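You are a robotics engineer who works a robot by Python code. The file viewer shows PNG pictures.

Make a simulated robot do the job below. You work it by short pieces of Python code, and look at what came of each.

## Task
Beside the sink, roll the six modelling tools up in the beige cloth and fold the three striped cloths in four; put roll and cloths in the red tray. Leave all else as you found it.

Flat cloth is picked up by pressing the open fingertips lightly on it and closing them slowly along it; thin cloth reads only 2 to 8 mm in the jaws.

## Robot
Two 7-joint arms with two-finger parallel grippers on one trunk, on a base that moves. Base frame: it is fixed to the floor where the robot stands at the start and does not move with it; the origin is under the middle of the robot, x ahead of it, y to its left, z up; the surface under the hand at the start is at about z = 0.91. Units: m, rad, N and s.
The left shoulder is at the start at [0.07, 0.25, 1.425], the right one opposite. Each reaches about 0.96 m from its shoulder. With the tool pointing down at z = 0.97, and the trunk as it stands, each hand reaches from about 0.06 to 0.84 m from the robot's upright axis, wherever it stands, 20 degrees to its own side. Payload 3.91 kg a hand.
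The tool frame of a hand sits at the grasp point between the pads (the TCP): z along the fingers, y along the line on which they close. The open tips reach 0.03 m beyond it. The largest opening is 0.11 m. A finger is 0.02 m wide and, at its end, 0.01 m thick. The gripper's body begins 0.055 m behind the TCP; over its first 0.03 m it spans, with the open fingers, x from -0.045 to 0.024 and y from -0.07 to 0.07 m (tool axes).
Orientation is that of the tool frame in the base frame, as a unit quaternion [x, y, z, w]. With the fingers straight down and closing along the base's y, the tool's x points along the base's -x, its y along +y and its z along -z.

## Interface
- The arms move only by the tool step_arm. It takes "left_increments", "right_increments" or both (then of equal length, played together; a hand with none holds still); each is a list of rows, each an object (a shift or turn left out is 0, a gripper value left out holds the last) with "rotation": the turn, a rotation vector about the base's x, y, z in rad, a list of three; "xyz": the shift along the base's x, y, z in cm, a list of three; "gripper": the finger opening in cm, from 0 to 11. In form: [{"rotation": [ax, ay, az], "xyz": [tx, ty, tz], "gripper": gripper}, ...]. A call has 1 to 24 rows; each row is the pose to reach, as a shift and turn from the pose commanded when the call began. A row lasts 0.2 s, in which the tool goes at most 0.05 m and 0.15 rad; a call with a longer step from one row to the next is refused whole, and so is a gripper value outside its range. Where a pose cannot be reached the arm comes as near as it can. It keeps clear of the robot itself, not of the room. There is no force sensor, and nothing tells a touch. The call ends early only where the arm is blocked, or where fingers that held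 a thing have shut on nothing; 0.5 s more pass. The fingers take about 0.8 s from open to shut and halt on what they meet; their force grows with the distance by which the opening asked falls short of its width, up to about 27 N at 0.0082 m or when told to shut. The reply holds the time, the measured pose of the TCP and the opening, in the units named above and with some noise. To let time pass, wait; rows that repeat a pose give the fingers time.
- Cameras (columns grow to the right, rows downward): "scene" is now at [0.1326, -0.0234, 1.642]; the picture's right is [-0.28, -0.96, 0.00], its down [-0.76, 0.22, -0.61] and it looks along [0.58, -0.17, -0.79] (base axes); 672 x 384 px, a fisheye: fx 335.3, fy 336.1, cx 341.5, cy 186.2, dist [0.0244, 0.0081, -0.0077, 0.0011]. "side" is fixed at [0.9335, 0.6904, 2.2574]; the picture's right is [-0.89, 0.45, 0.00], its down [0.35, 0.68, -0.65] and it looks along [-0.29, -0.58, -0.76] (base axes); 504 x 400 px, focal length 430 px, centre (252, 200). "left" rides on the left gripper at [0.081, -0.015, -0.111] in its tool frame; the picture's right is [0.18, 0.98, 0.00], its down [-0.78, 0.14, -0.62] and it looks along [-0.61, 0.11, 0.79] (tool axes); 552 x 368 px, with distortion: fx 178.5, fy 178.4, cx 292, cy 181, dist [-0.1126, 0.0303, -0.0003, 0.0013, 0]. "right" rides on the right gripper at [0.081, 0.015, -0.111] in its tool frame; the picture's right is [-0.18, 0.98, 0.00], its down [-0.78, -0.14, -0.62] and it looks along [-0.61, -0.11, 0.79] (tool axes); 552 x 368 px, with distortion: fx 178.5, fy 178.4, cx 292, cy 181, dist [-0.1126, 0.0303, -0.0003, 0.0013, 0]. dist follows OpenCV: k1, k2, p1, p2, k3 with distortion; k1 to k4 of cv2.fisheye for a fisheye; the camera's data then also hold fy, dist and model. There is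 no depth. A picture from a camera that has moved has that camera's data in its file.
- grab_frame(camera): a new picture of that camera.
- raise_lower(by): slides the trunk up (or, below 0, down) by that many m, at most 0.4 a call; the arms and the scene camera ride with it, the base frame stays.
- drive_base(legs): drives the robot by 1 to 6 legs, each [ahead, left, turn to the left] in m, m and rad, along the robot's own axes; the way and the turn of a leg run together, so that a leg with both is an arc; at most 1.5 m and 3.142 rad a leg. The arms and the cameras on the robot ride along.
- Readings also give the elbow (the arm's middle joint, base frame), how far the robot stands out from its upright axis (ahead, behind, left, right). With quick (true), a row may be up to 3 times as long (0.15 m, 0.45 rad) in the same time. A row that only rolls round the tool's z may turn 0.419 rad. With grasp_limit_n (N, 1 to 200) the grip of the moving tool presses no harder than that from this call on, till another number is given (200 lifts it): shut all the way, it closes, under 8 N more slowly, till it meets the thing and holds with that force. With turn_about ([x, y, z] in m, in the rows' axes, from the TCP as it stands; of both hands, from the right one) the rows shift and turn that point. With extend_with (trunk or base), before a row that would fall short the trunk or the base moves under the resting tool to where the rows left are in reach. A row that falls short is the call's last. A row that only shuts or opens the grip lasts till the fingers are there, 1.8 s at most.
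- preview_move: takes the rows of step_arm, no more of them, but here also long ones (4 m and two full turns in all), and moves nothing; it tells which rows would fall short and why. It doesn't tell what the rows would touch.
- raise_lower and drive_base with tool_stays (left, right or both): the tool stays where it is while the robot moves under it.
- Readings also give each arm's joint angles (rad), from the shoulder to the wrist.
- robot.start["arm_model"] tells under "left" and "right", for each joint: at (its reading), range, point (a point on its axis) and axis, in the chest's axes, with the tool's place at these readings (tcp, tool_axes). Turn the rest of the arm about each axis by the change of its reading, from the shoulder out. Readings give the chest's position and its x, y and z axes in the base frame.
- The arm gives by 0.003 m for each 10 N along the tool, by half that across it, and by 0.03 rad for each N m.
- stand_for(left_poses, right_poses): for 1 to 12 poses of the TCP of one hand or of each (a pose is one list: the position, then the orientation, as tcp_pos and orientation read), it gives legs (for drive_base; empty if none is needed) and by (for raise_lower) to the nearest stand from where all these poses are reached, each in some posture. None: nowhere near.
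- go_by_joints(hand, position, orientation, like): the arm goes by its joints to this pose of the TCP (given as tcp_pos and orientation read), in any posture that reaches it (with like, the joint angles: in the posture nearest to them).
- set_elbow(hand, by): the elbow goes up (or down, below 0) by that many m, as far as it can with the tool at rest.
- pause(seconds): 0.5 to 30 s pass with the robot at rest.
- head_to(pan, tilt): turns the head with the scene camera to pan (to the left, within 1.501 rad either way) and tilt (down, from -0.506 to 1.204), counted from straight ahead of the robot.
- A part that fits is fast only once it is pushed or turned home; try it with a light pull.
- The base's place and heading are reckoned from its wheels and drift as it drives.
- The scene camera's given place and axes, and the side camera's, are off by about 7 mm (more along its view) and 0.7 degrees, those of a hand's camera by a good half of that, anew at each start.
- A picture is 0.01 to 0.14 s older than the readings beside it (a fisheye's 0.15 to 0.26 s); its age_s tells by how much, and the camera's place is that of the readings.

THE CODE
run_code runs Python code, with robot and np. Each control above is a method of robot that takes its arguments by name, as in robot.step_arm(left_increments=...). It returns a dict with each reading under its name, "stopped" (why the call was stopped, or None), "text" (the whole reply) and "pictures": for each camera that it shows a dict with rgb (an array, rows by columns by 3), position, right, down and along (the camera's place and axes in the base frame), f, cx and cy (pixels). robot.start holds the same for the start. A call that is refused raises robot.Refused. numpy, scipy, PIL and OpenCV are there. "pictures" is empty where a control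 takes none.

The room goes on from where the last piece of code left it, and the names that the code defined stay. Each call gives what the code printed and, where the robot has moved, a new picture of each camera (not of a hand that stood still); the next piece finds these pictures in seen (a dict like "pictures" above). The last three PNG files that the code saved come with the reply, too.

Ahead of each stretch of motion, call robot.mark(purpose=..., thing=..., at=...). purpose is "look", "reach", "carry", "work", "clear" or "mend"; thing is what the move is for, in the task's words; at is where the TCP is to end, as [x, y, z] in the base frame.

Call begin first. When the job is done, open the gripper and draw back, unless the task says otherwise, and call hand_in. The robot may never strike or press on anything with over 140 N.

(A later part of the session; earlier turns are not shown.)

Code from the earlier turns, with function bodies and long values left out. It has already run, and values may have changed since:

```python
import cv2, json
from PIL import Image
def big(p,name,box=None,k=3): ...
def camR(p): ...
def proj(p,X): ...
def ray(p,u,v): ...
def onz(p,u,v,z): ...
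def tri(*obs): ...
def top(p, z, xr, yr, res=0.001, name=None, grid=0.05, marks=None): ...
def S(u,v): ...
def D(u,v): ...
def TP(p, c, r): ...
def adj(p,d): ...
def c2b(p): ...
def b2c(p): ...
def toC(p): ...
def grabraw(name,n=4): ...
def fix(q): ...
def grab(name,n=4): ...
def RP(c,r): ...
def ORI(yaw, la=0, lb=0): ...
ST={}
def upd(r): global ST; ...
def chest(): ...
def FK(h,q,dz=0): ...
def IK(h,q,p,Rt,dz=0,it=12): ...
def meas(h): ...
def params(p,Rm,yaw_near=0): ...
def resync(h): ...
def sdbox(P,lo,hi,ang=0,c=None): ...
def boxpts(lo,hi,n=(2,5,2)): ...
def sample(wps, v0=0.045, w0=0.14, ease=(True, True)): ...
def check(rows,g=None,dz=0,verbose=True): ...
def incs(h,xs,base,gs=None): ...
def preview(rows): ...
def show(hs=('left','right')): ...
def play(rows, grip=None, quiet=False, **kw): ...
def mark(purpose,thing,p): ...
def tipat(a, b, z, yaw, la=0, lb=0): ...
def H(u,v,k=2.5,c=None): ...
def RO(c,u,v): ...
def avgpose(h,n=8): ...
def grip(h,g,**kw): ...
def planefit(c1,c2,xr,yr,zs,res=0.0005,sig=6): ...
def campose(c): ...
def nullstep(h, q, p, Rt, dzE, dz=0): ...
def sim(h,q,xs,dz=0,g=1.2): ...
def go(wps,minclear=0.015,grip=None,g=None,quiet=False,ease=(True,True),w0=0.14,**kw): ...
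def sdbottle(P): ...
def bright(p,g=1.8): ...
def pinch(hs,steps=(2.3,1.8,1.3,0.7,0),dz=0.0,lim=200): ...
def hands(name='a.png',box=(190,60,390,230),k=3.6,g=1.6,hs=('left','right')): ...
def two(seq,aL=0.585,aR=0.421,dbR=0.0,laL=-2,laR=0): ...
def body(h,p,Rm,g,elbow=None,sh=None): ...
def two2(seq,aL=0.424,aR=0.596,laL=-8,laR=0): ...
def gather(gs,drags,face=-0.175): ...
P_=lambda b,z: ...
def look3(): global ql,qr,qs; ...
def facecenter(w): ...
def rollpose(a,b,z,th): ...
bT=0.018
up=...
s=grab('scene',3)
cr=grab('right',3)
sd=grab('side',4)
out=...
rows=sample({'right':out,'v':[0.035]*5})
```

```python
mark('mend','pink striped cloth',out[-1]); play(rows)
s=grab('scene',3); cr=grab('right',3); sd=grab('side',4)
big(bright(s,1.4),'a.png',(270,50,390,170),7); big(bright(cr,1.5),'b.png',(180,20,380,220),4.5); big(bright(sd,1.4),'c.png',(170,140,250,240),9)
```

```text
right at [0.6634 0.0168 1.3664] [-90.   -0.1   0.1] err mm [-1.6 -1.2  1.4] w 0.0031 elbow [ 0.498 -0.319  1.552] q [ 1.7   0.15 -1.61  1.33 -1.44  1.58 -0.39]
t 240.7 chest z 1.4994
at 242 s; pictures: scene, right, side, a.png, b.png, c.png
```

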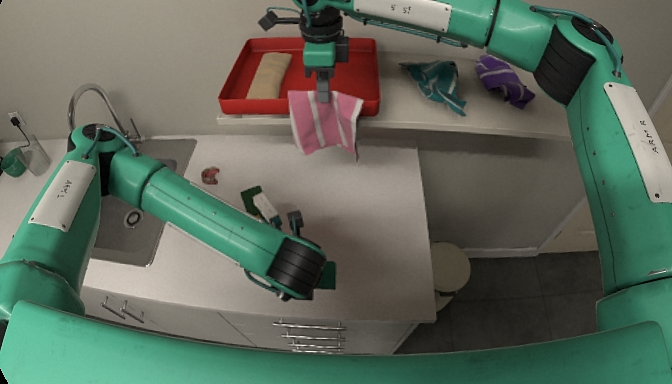

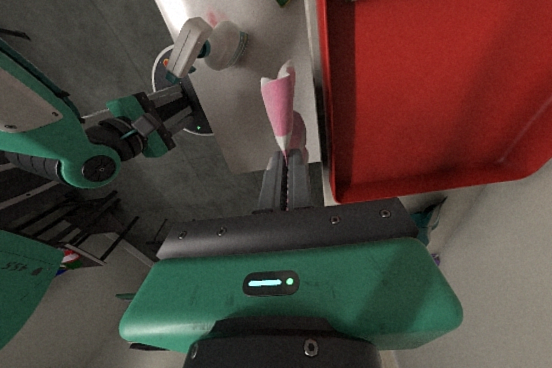

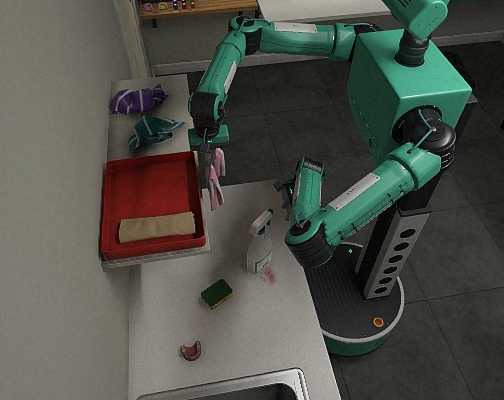

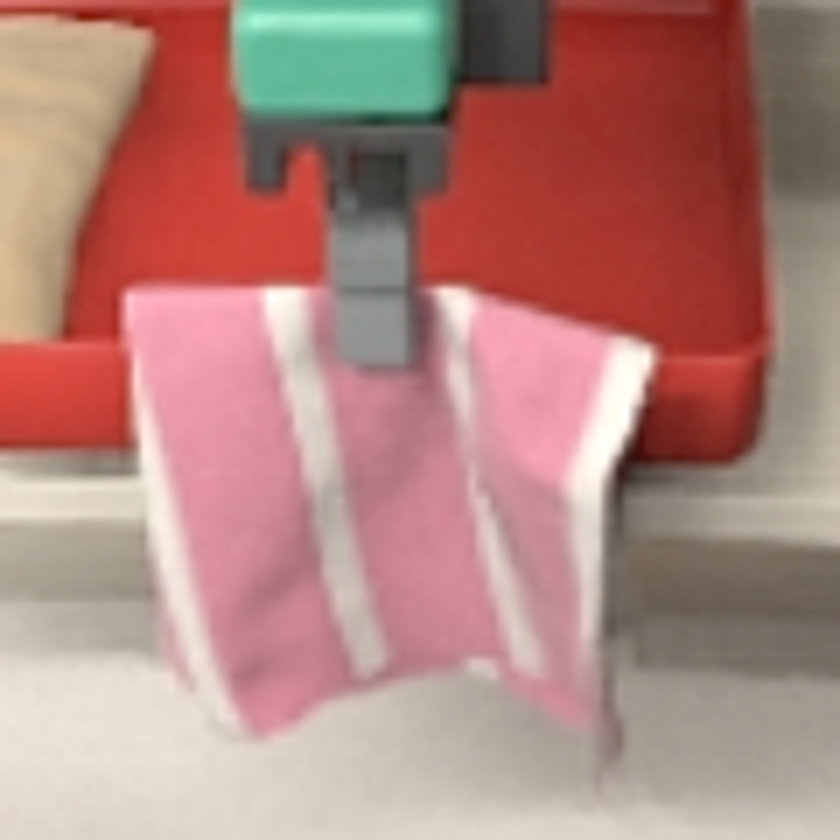

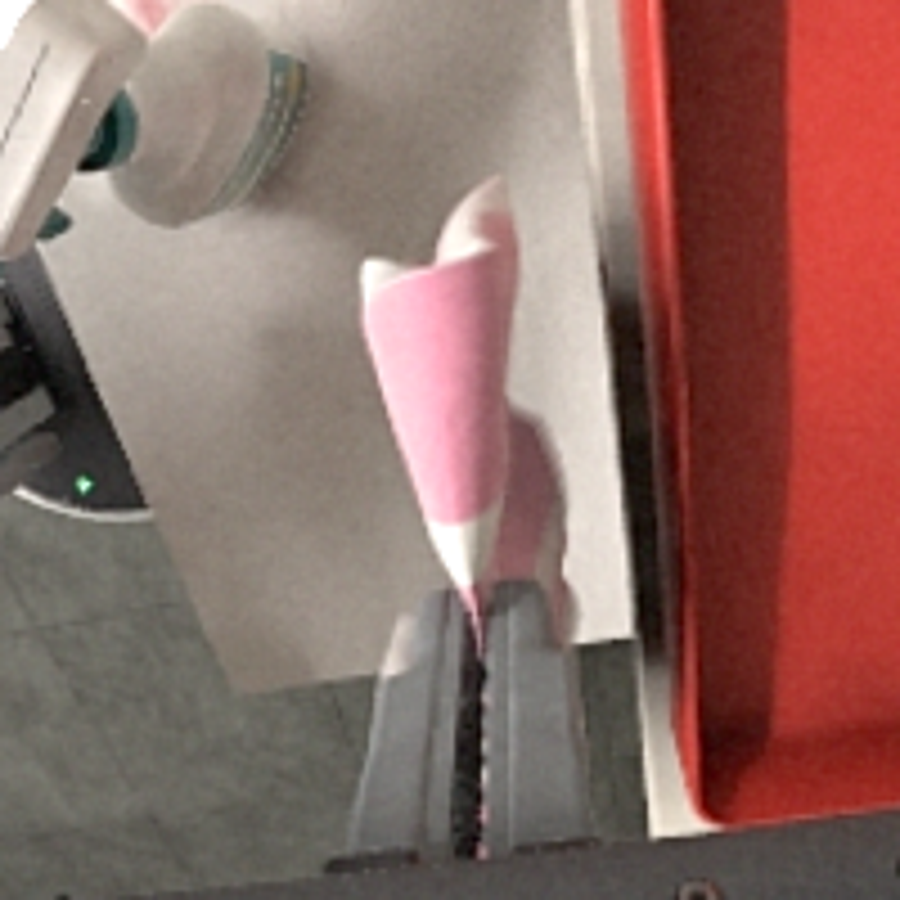

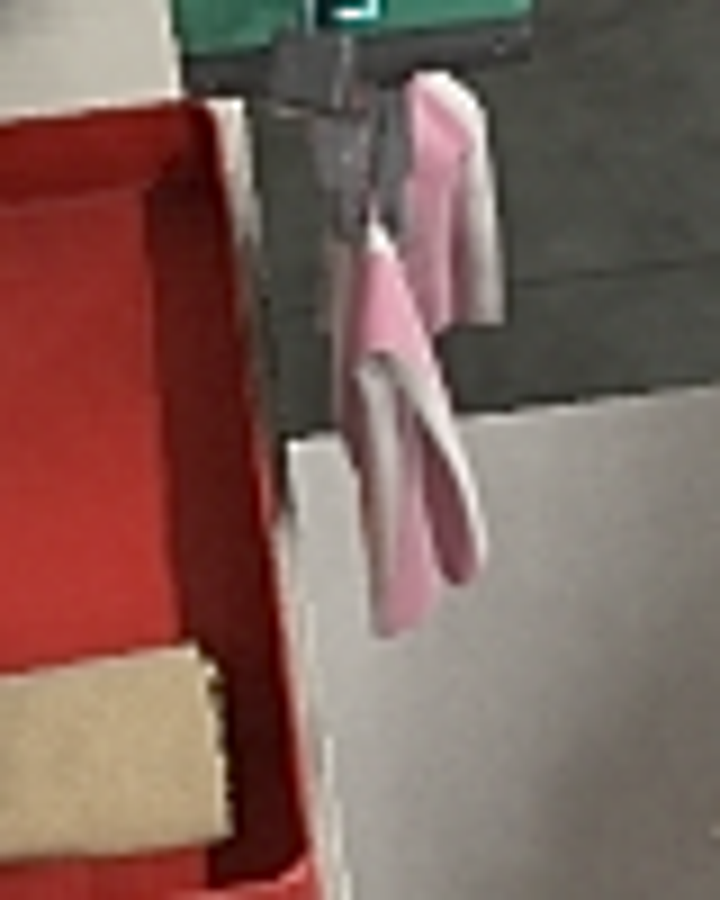

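```python
bT=0.021
lay=[tipat(0.71,bT,1.328,-90,0,0),tipat(0.76,bT,1.318,-90,-4,0),tipat(0.82,bT,1.302,-90,-13,0),tipat(0.878,bT,1.288,-90,-23,0)]
rows=sample({'right':lay,'v':[0.024]*4}); res=check(rows); r=preview(rows)
assert 'every row' in r['text']
mark('carry','pink striped cloth',lay[-1]); play(rows)
s=grab('scene',4); sd=grab('side',6); cr=grab('right',3)
ims=[top(bright(c,1.4),1.258,(0.68,0.98),(-0.11,0.14),0.0005,None,0.02) for c in (s,sd,cr)]
Image.fromarray(np.hstack(ims)).save('a.png'); big(bright(cr,1.5),'b.png',(130,20,380,220),4)
```

```text
right rows 10 ik err 0.0000 lim 0.27 q [ 1.6  -0.13 -1.72  0.57 -1.7   1.21 -0.81] elbow [ 0.497 -0.203  1.509]
{('right', 'shelf'): (0.031, 'tip', 9), ('right', 'tray'): (0.022, 'tip', 3)}
every row is in reach
right at [0.864  0.0195 1.3166] [-90.4 -22.9   0.4] err mm [-2.3 -1.5  1. ] w 0.0031 elbow [ 0.497 -0.215  1.514] q [ 1.61 -0.11 -1.72  0.64 -1.71  1.23 -0.76]
t 245.9 chest z 1.4994
at 246 s; pictures: scene, right, side, a.png, b.png
```

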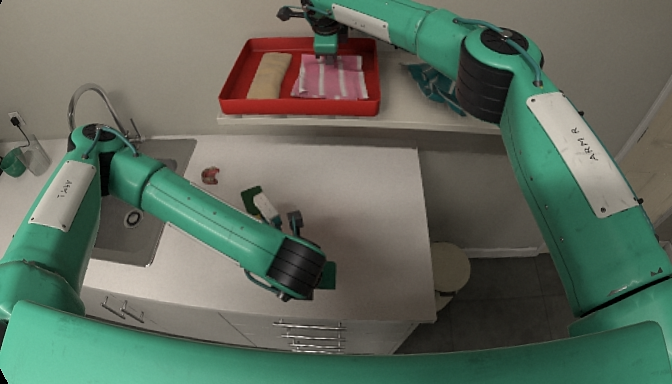

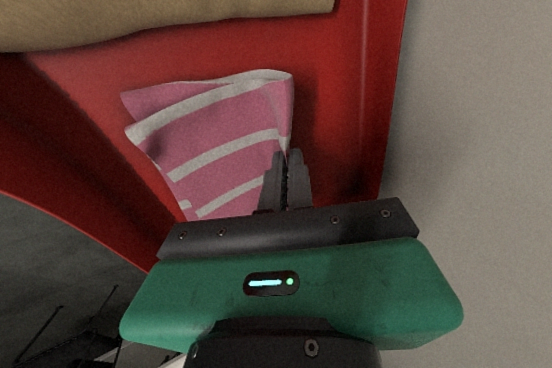

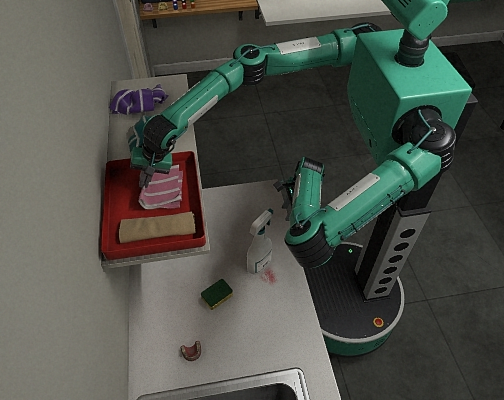

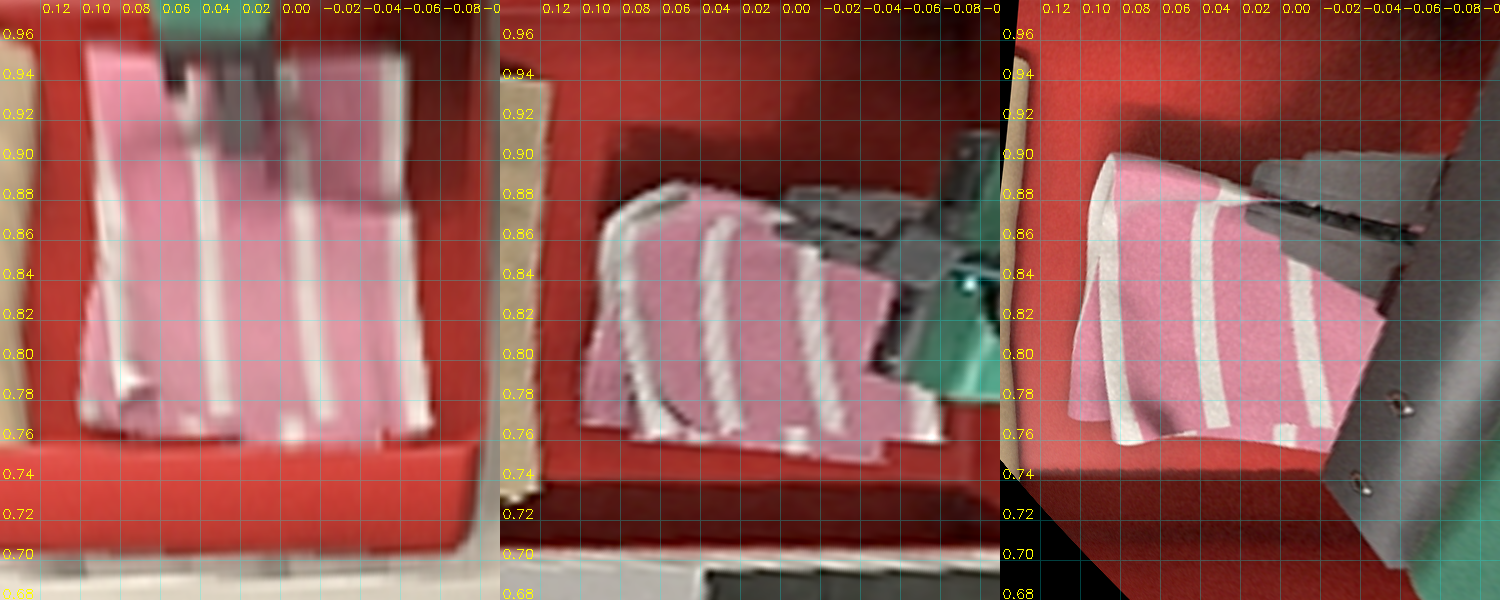

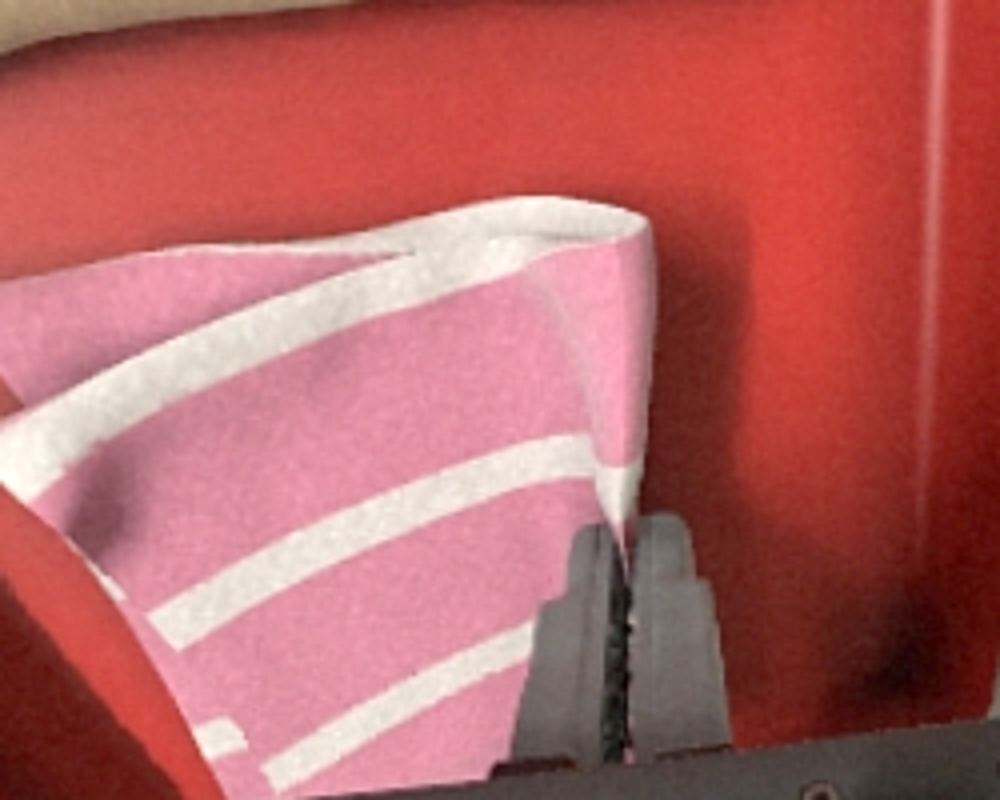

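```python
P1=tipat(0.882,bT,1.292,-90,-24,0); P2=tipat(0.885,bT,1.305,-90,-25,0); P3=tipat(0.875,bT-0.005,1.345,-90,-25,0); P4=tipat(0.855,bT-0.02,1.375,-90,-24,0)
rows={'right':np.array([P1,P1+[0,0,0.002,0,0,0],P1+[0,0,0.004,0,0,0],P2,P3,P4]),'k':np.zeros(6)}; check(rows,g=8)
mark('clear','pink striped cloth',P4); play(rows,grip={'right':{0:8}})
s=grab('scene',4); sd=grab('side',6); cr=grab('right',3)
ims=[top(bright(c,1.4),1.258,(0.68,0.98),(-0.11,0.14),0.0005,None,0.02) for c in (s,sd,cr)]
Image.fromarray(np.hstack(ims)).save('a.png'); big(bright(cr,1.5),'b.png',(130,20,380,220),4)
```

```text
right rows 6 ik err 0.0001 lim 0.27 q [ 1.73  0.   -1.69  0.82 -1.68  1.31 -0.71] elbow [ 0.499 -0.256  1.563]
{('right', 'shelf'): (0.019, 'tip', 0), ('right', 'tray'): (0.014, 'tip', 0)}
right at [ 8.4030e-01 -9.0000e-04  1.4037e+00] [-90.3 -24.2   0.2] err mm [-2.5 -1.9  1.3] w 0.0799 elbow [ 0.497 -0.267  1.567] q [ 1.74  0.02 -1.69  0.88 -1.69  1.32 -0.68]
t 248.3 chest z 1.4994
at 248 s; pictures: scene, right, side, a.png, b.png
```

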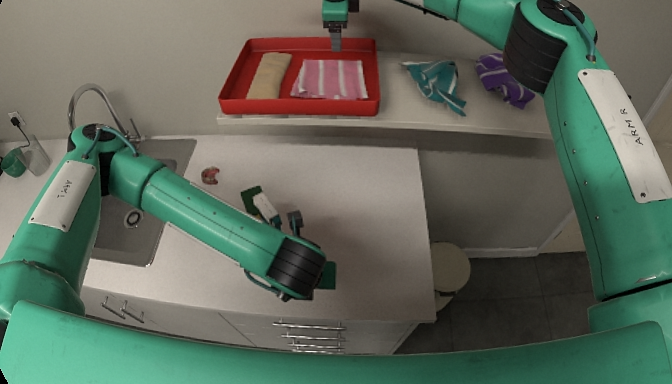

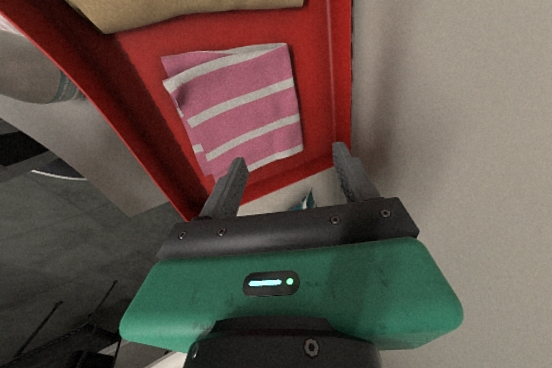

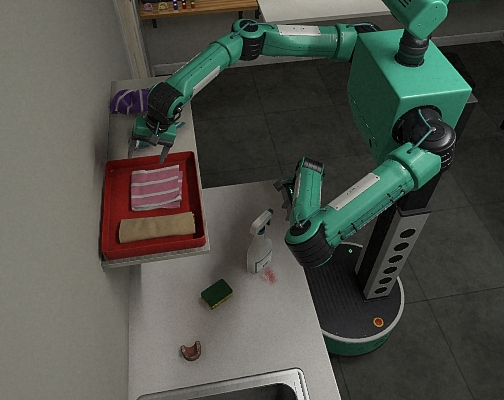

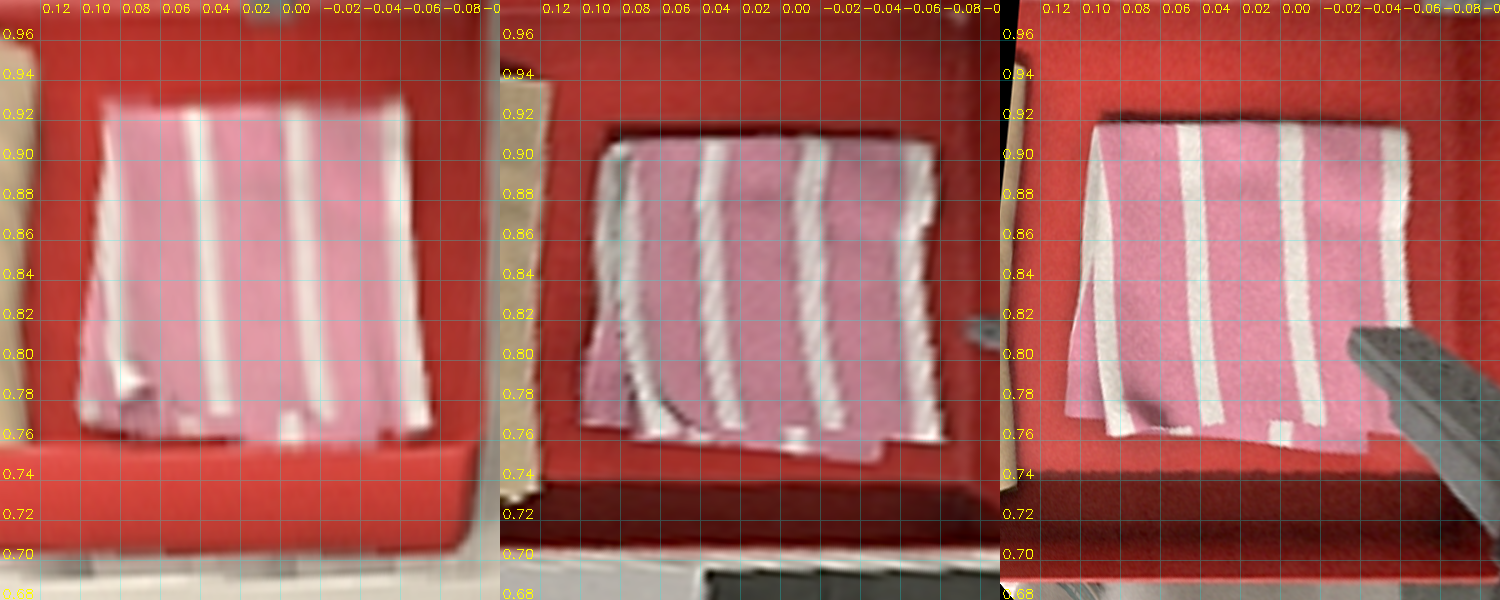

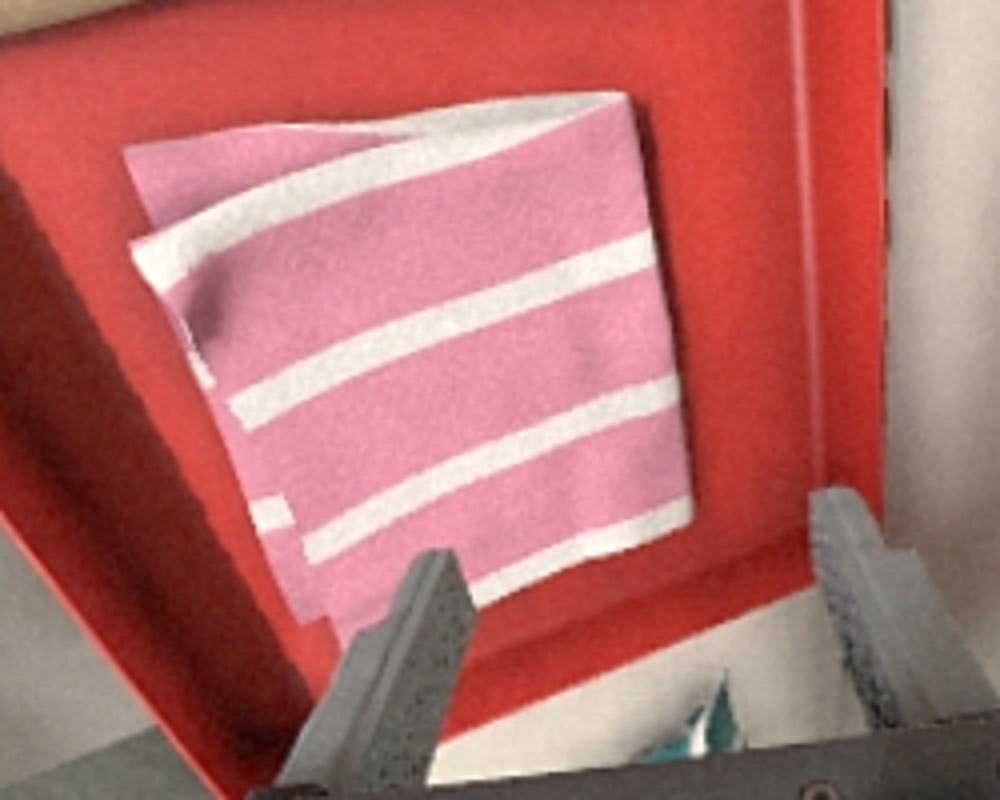

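```python
s=grab('scene',12); sd=grab('side',12)
big(bright(s,1.4),'a.png',(390,45,480,125),12); big(bright(sd,1.5),'b.png',(105,80,195,160),12)
top(bright(s,1.4),1.255,(0.69,0.99),(-0.50,-0.10),0.0004,'c.png',0.02);
```

```text
at 248 s; pictures: a.png, b.png, c.png
```

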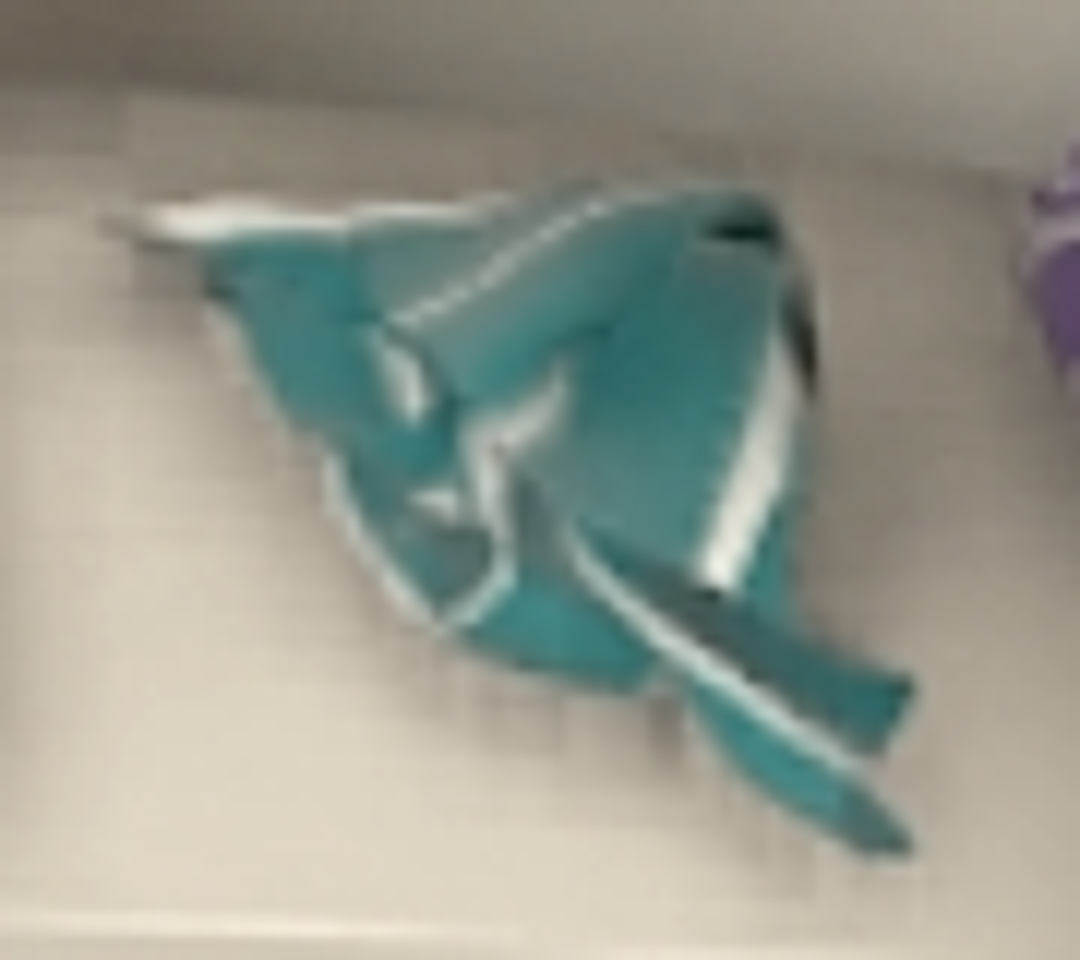

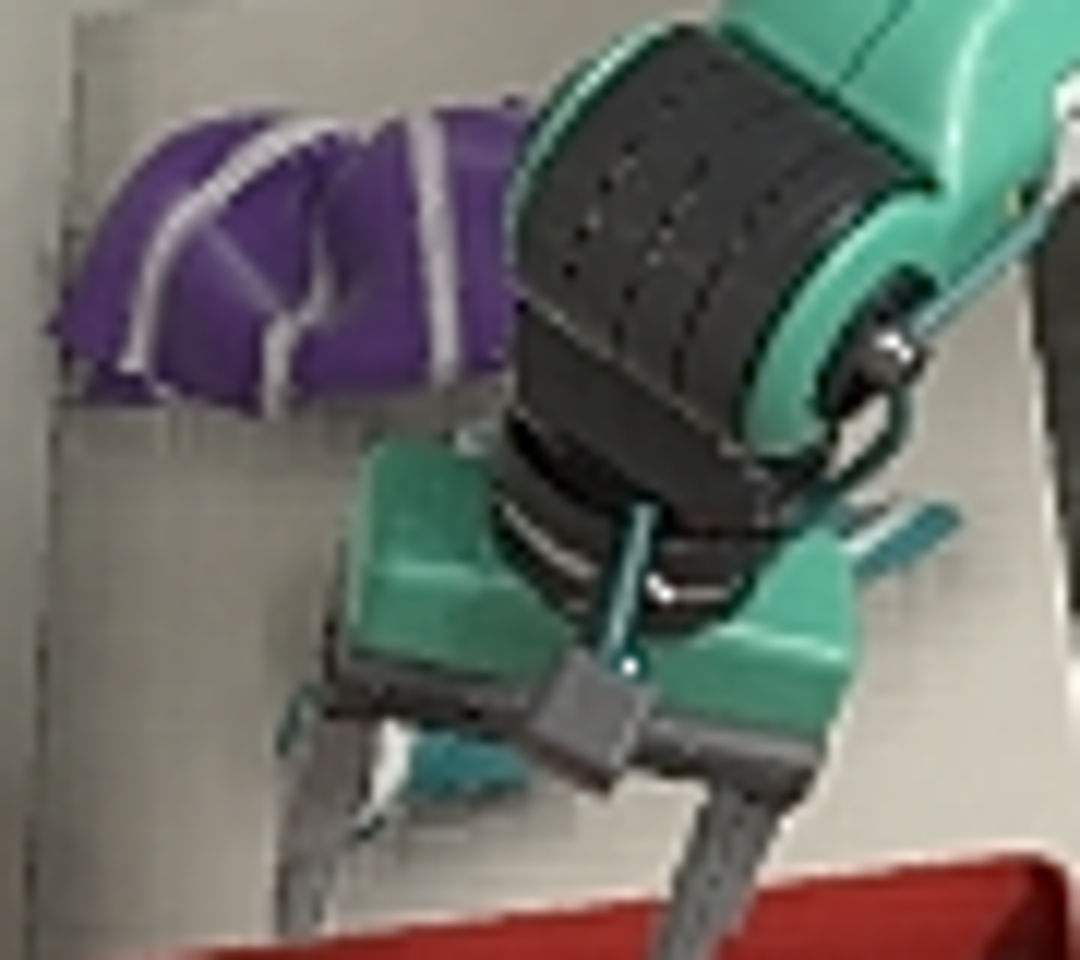

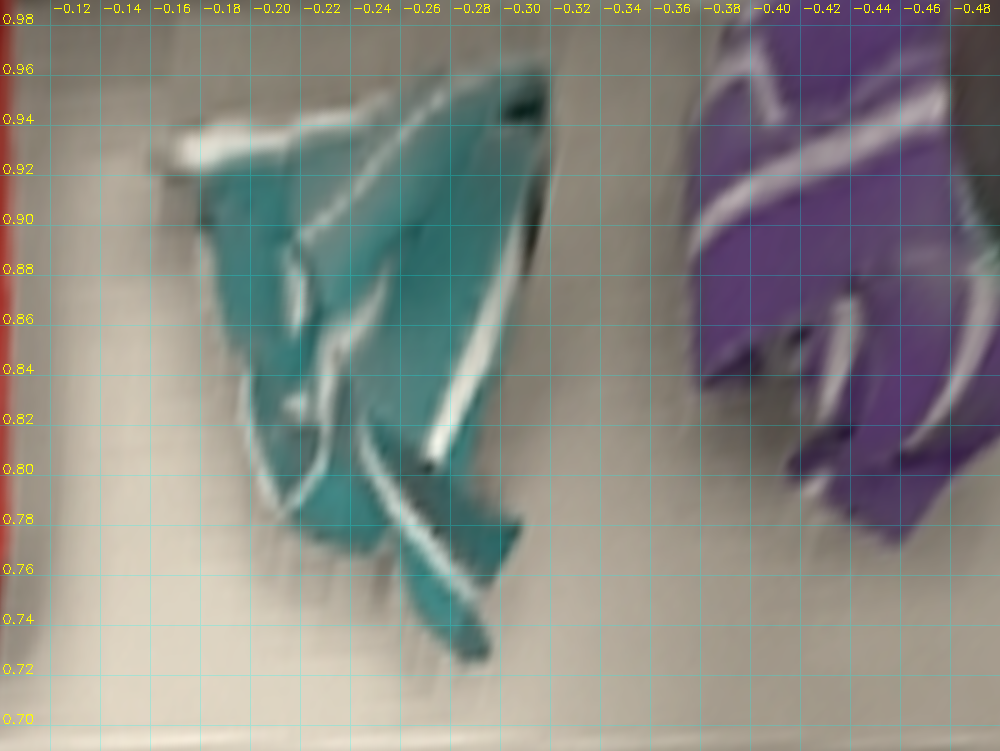

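```python
H=np.array([0.80,-0.285,1.375,-90,-8,-5])
mark('reach','teal striped cloth',H)
go({'right':[[0.825,-0.13,1.405,-90,-17,-3],H]})
c1=grab('right',8); big(bright(c1,1.6),'a.png',(170,0,410,200),5.5)
sd=grab('side',12); big(bright(sd,1.6),'b.png',(105,80,195,160),12)
```

```text
right rows 8 ik err 0.0000 lim 0.46 q [ 1.69  0.58 -1.63  1.12 -1.48  1.46 -1.02] elbow [ 0.448 -0.478  1.541]
{}
right at [ 0.798  -0.2867  1.3763] [-90.1  -7.8  -4.8] err mm [-2.  -1.7  1.3] w 0.0799 elbow [ 0.444 -0.484  1.546] q [ 1.71  0.59 -1.64  1.16 -1.48  1.46 -1.  ]
t 251.2 chest z 1.5007
at 251 s; pictures: scene, right, side, a.png, b.png
```

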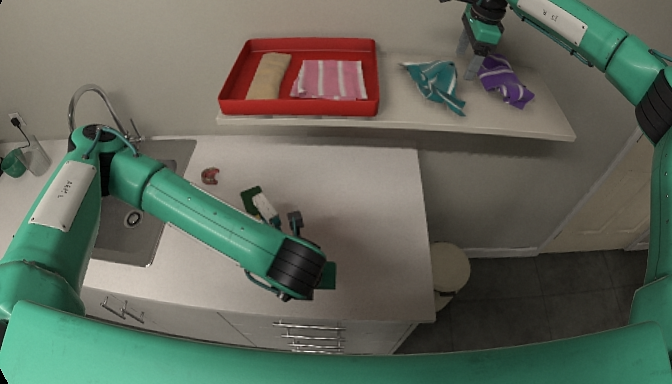

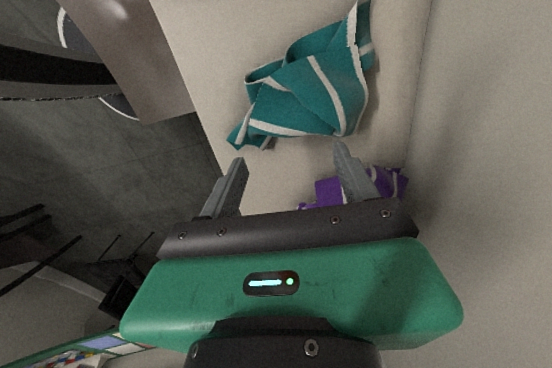

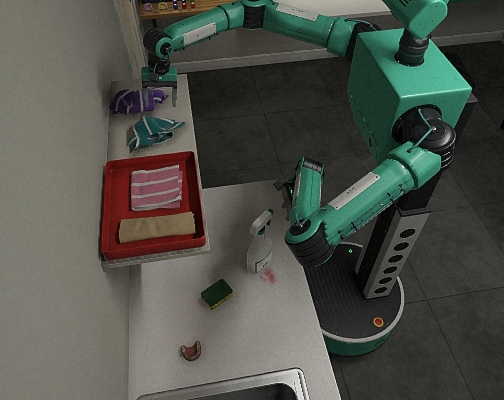

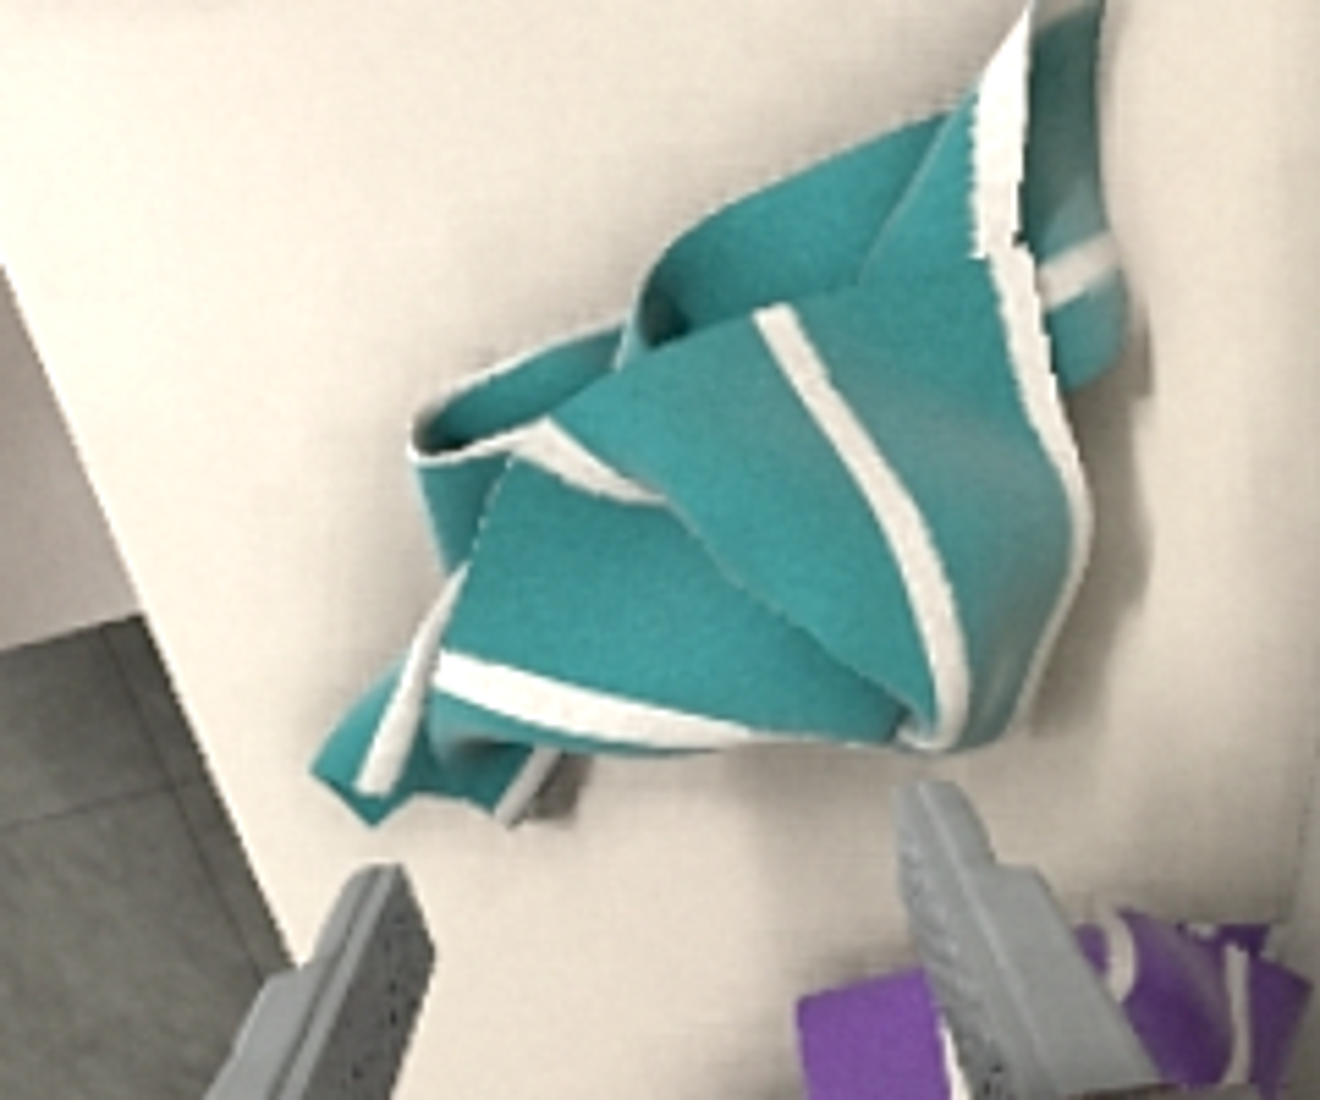

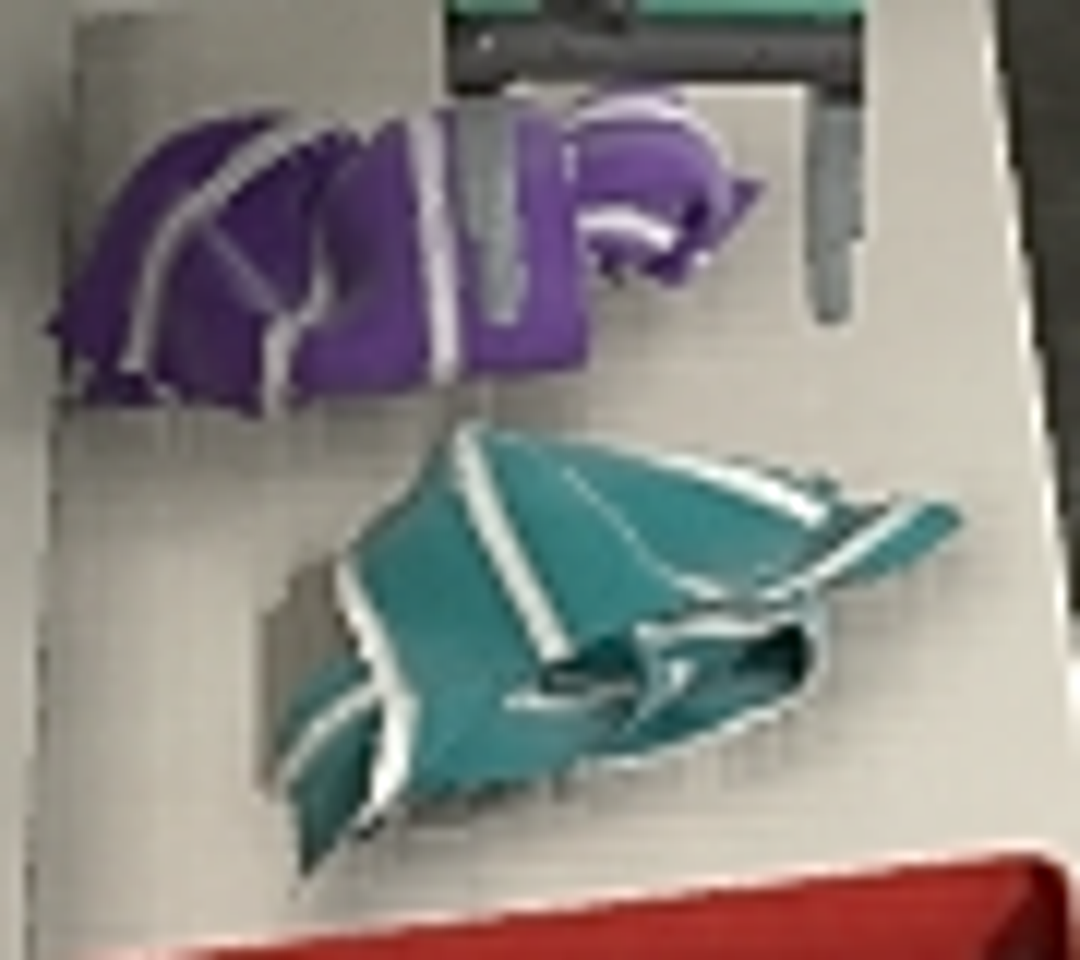

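```python
c1=grab('right',16)
def sharp(p,g=1.3,s=1.0,a=1.0):
    q=bright(p,g); im=q['rgb'].astype(np.float32); im=im+a*(im-cv2.GaussianBlur(im,(0,0),s)); q['rgb']=np.clip(im,0,255).astype(np.uint8); return q
big(sharp(c1,1.25),'a.png',(300,0,390,100),11); big(sharp(c1,1.25),'b.png',(220,55,310,160),11)
top(sharp(c1,1.25),1.265,(0.70,0.96),(-0.34,-0.12),0.00025,'c.png',0.02);
```

```text
at 251 s; pictures: a.png, b.png, c.png
```

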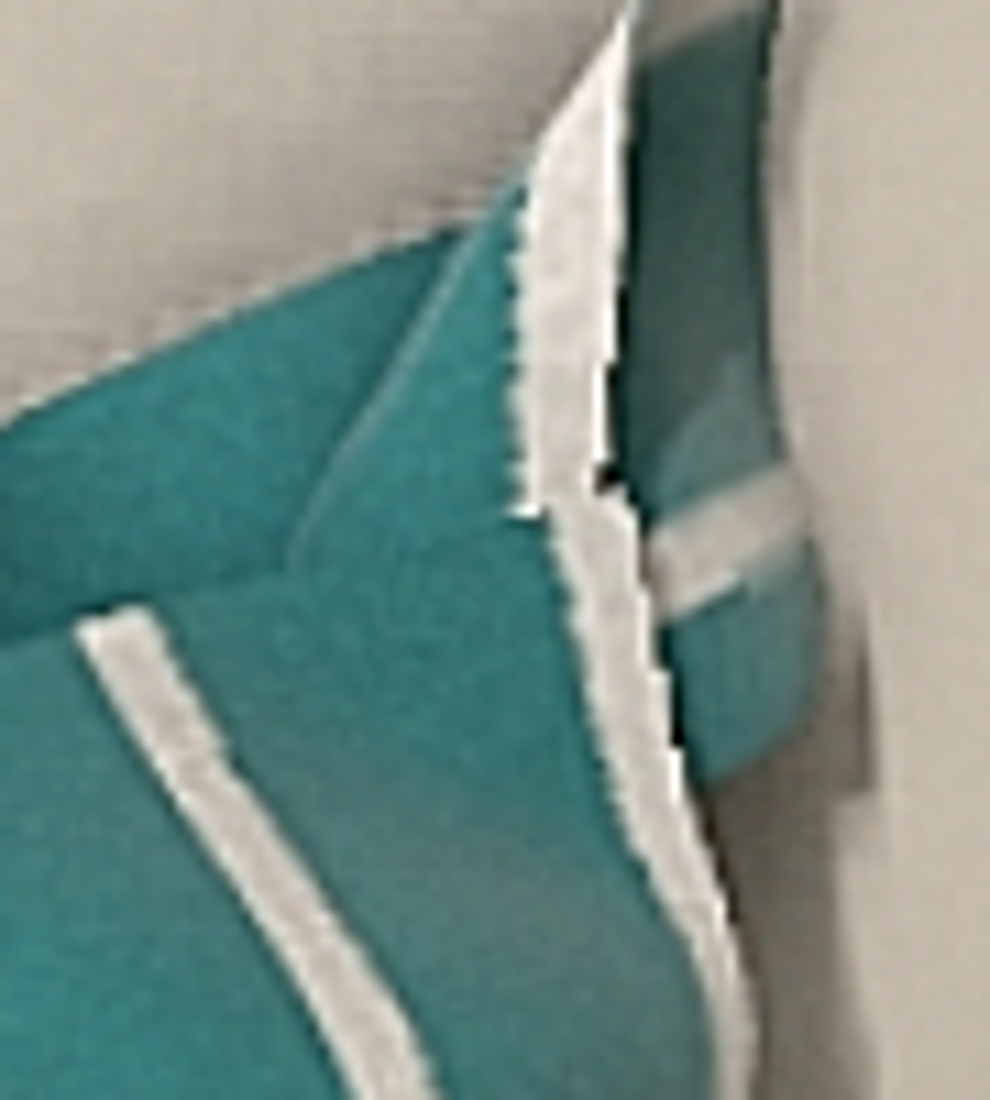

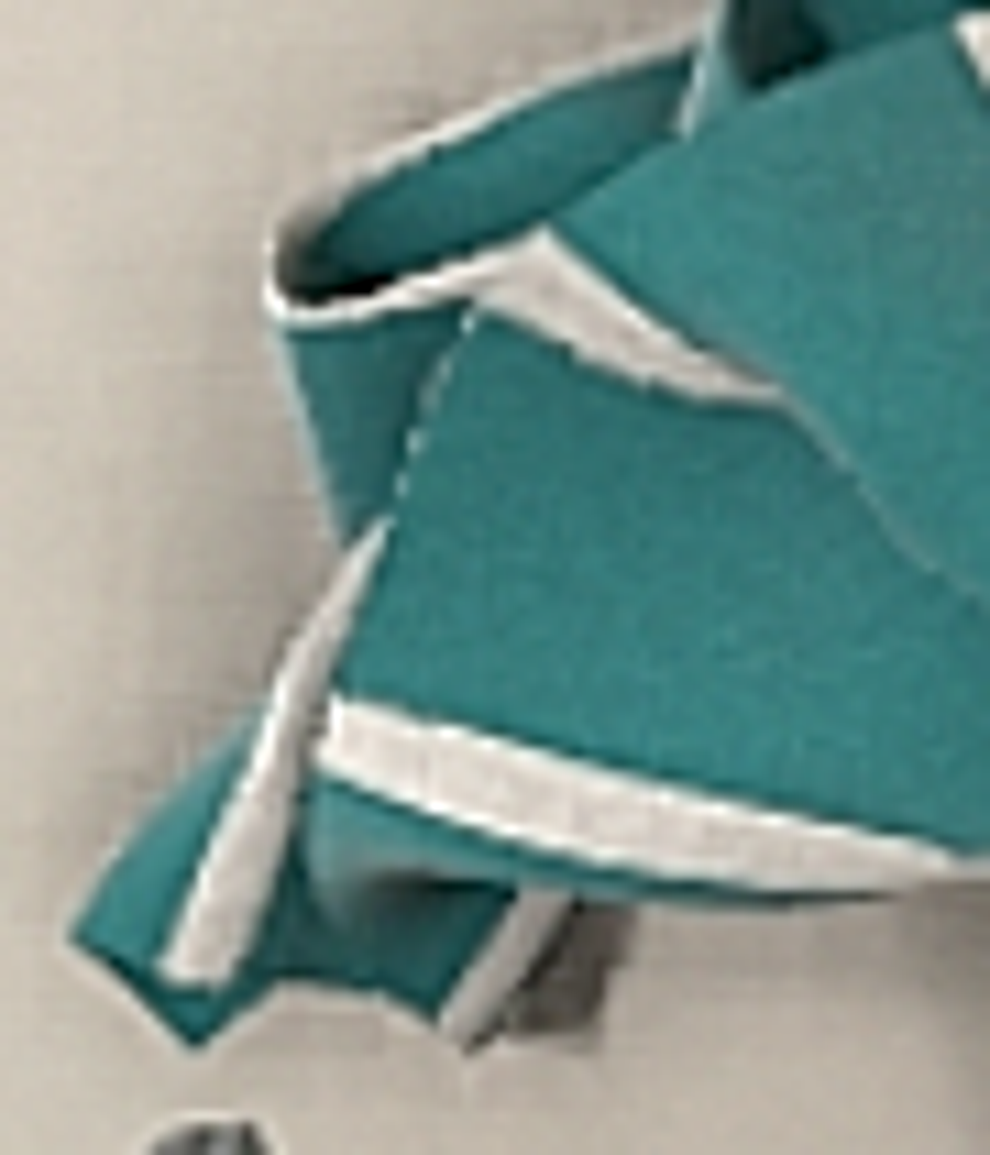

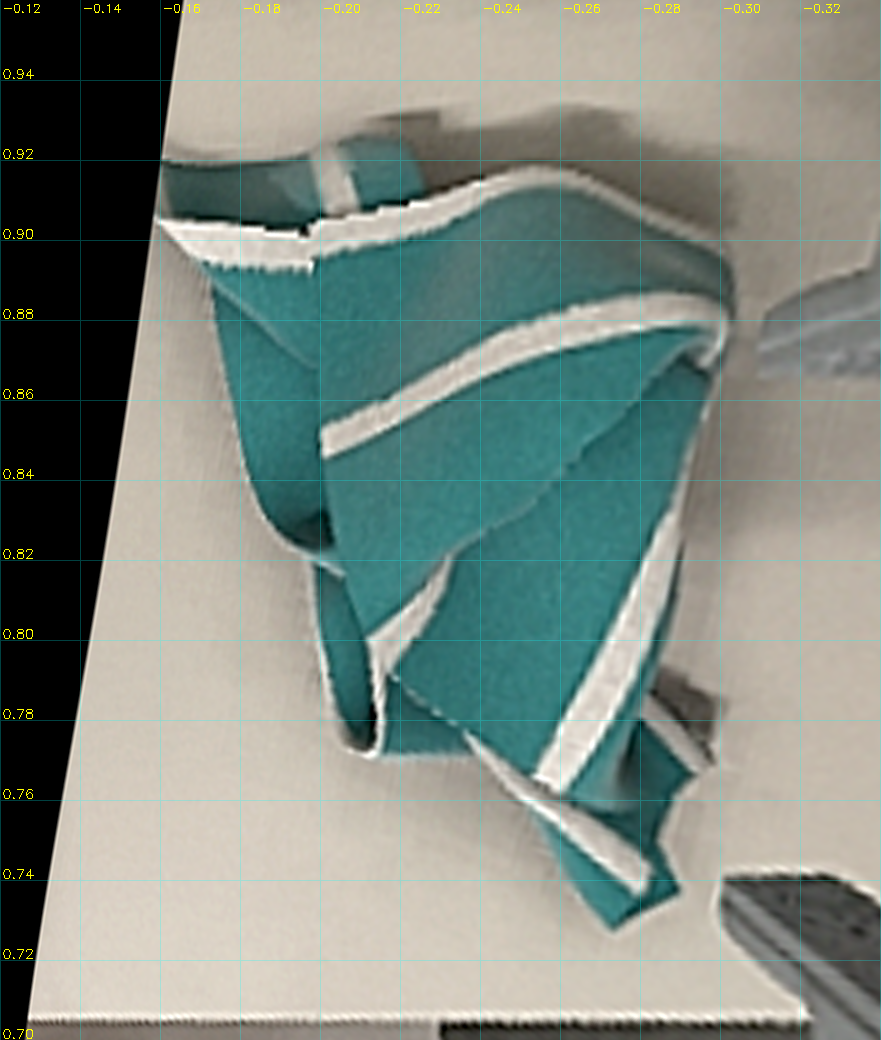

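```python
s=grab('scene',12)
print('white tip',tri((c1,357.3,0.9),(s,402.5,63.8),(sd,135.8,147.9)))
print('corner',tri((s,398.8,63.5),(sd,130.4,152.9)))
print('C1',tri((c1,356,44.5),(sd,105+395/12,80+700/12)))
print('stripe2 end',tri((c1,310.5,56),(sd,105+555/12,80+655/12),(s,390+395/12,45+322/12)))
print('flap stripe end',tri((c1,371.5,44.5),(sd,105+285/12,80+775/12)))
print('front stripe',tri((c1,238,144),(sd,105+920/12,80+505/12),(s,390+870/12,45+775/12)))
```

```text
white tip (array([ 0.8951, -0.164 ,  1.2759]), [0.0056, 0.0028, 0.004])
corner (array([ 0.9127, -0.159 ,  1.2617]), [0.0021, 0.0021])
C1 (array([ 0.8874, -0.198 ,  1.2873]), [0.0058, 0.0058])
stripe2 end (array([ 0.8408, -0.2049,  1.2893]), [0.005, 0.0035, 0.0034])
flap stripe end (array([ 0.9202, -0.1993,  1.2624]), [0.0032, 0.0032])
front stripe (array([ 0.7369, -0.2862,  1.2615]), [0.0039, 0.0036, 0.0043])
at 251 s; pictures: none, as the robot has not moved
```

```python
H=tipat(0.903,-0.163,1.305,-90,-16,0)
rows=sample({'right':[tipat(0.87,-0.20,1.34,-90,-13,-2),H]}); check(rows,g=4.5); r=preview(rows)
G=tipat(0.905,-0.163,1.257,-90,-16,0); print(sim('right',np.array(ST['right_joint angles']),list(rows['right'])+[G]*3))
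assert 'every row' in r['text']
mark('reach','teal striped cloth',H); play(rows,grip={'right':{0:4.4}})
c2=grab('right',8); big(sharp(c2,1.3),'a.png',(200,60,380,210),6)
top(sharp(c2,1.3),1.265,(0.84,0.96),(-0.24,-0.11),0.00015,'c.png',0.01);
```

```text
right rows 5 ik err 0.0001 lim 0.54 q [ 1.62  0.14 -1.68  0.6  -1.59  1.31 -1.09] elbow [ 0.503 -0.312  1.52 ]
{('right', 'shelf'): (0.043, 'tip', 4), ('right', 'wall'): (0.033, 'body', 4)}
every row is in reach
(array([ 1.56126007,  0.12253372, -1.69324027,  0.57330659, -1.59982485,
        1.2451353 , -1.09225328]), array([ 0.504, -0.307,  1.495]), {'bottle': (np.float64(0.384), 'body', 5), 'shelf': (np.float64(-0.0), 'tip', 7)}, np.float64(0.0001))
right at [ 0.8927 -0.1645  1.3353] [-90.1 -16.1   0.1] err mm [-2.1 -1.5  1.5] w 0.0439 elbow [ 0.5   -0.325  1.523] q [ 1.63  0.17 -1.68  0.67 -1.6   1.31 -1.05]
t 252.8 chest z 1.5007
at 253 s; pictures: scene, right, side, a.png, c.png
```

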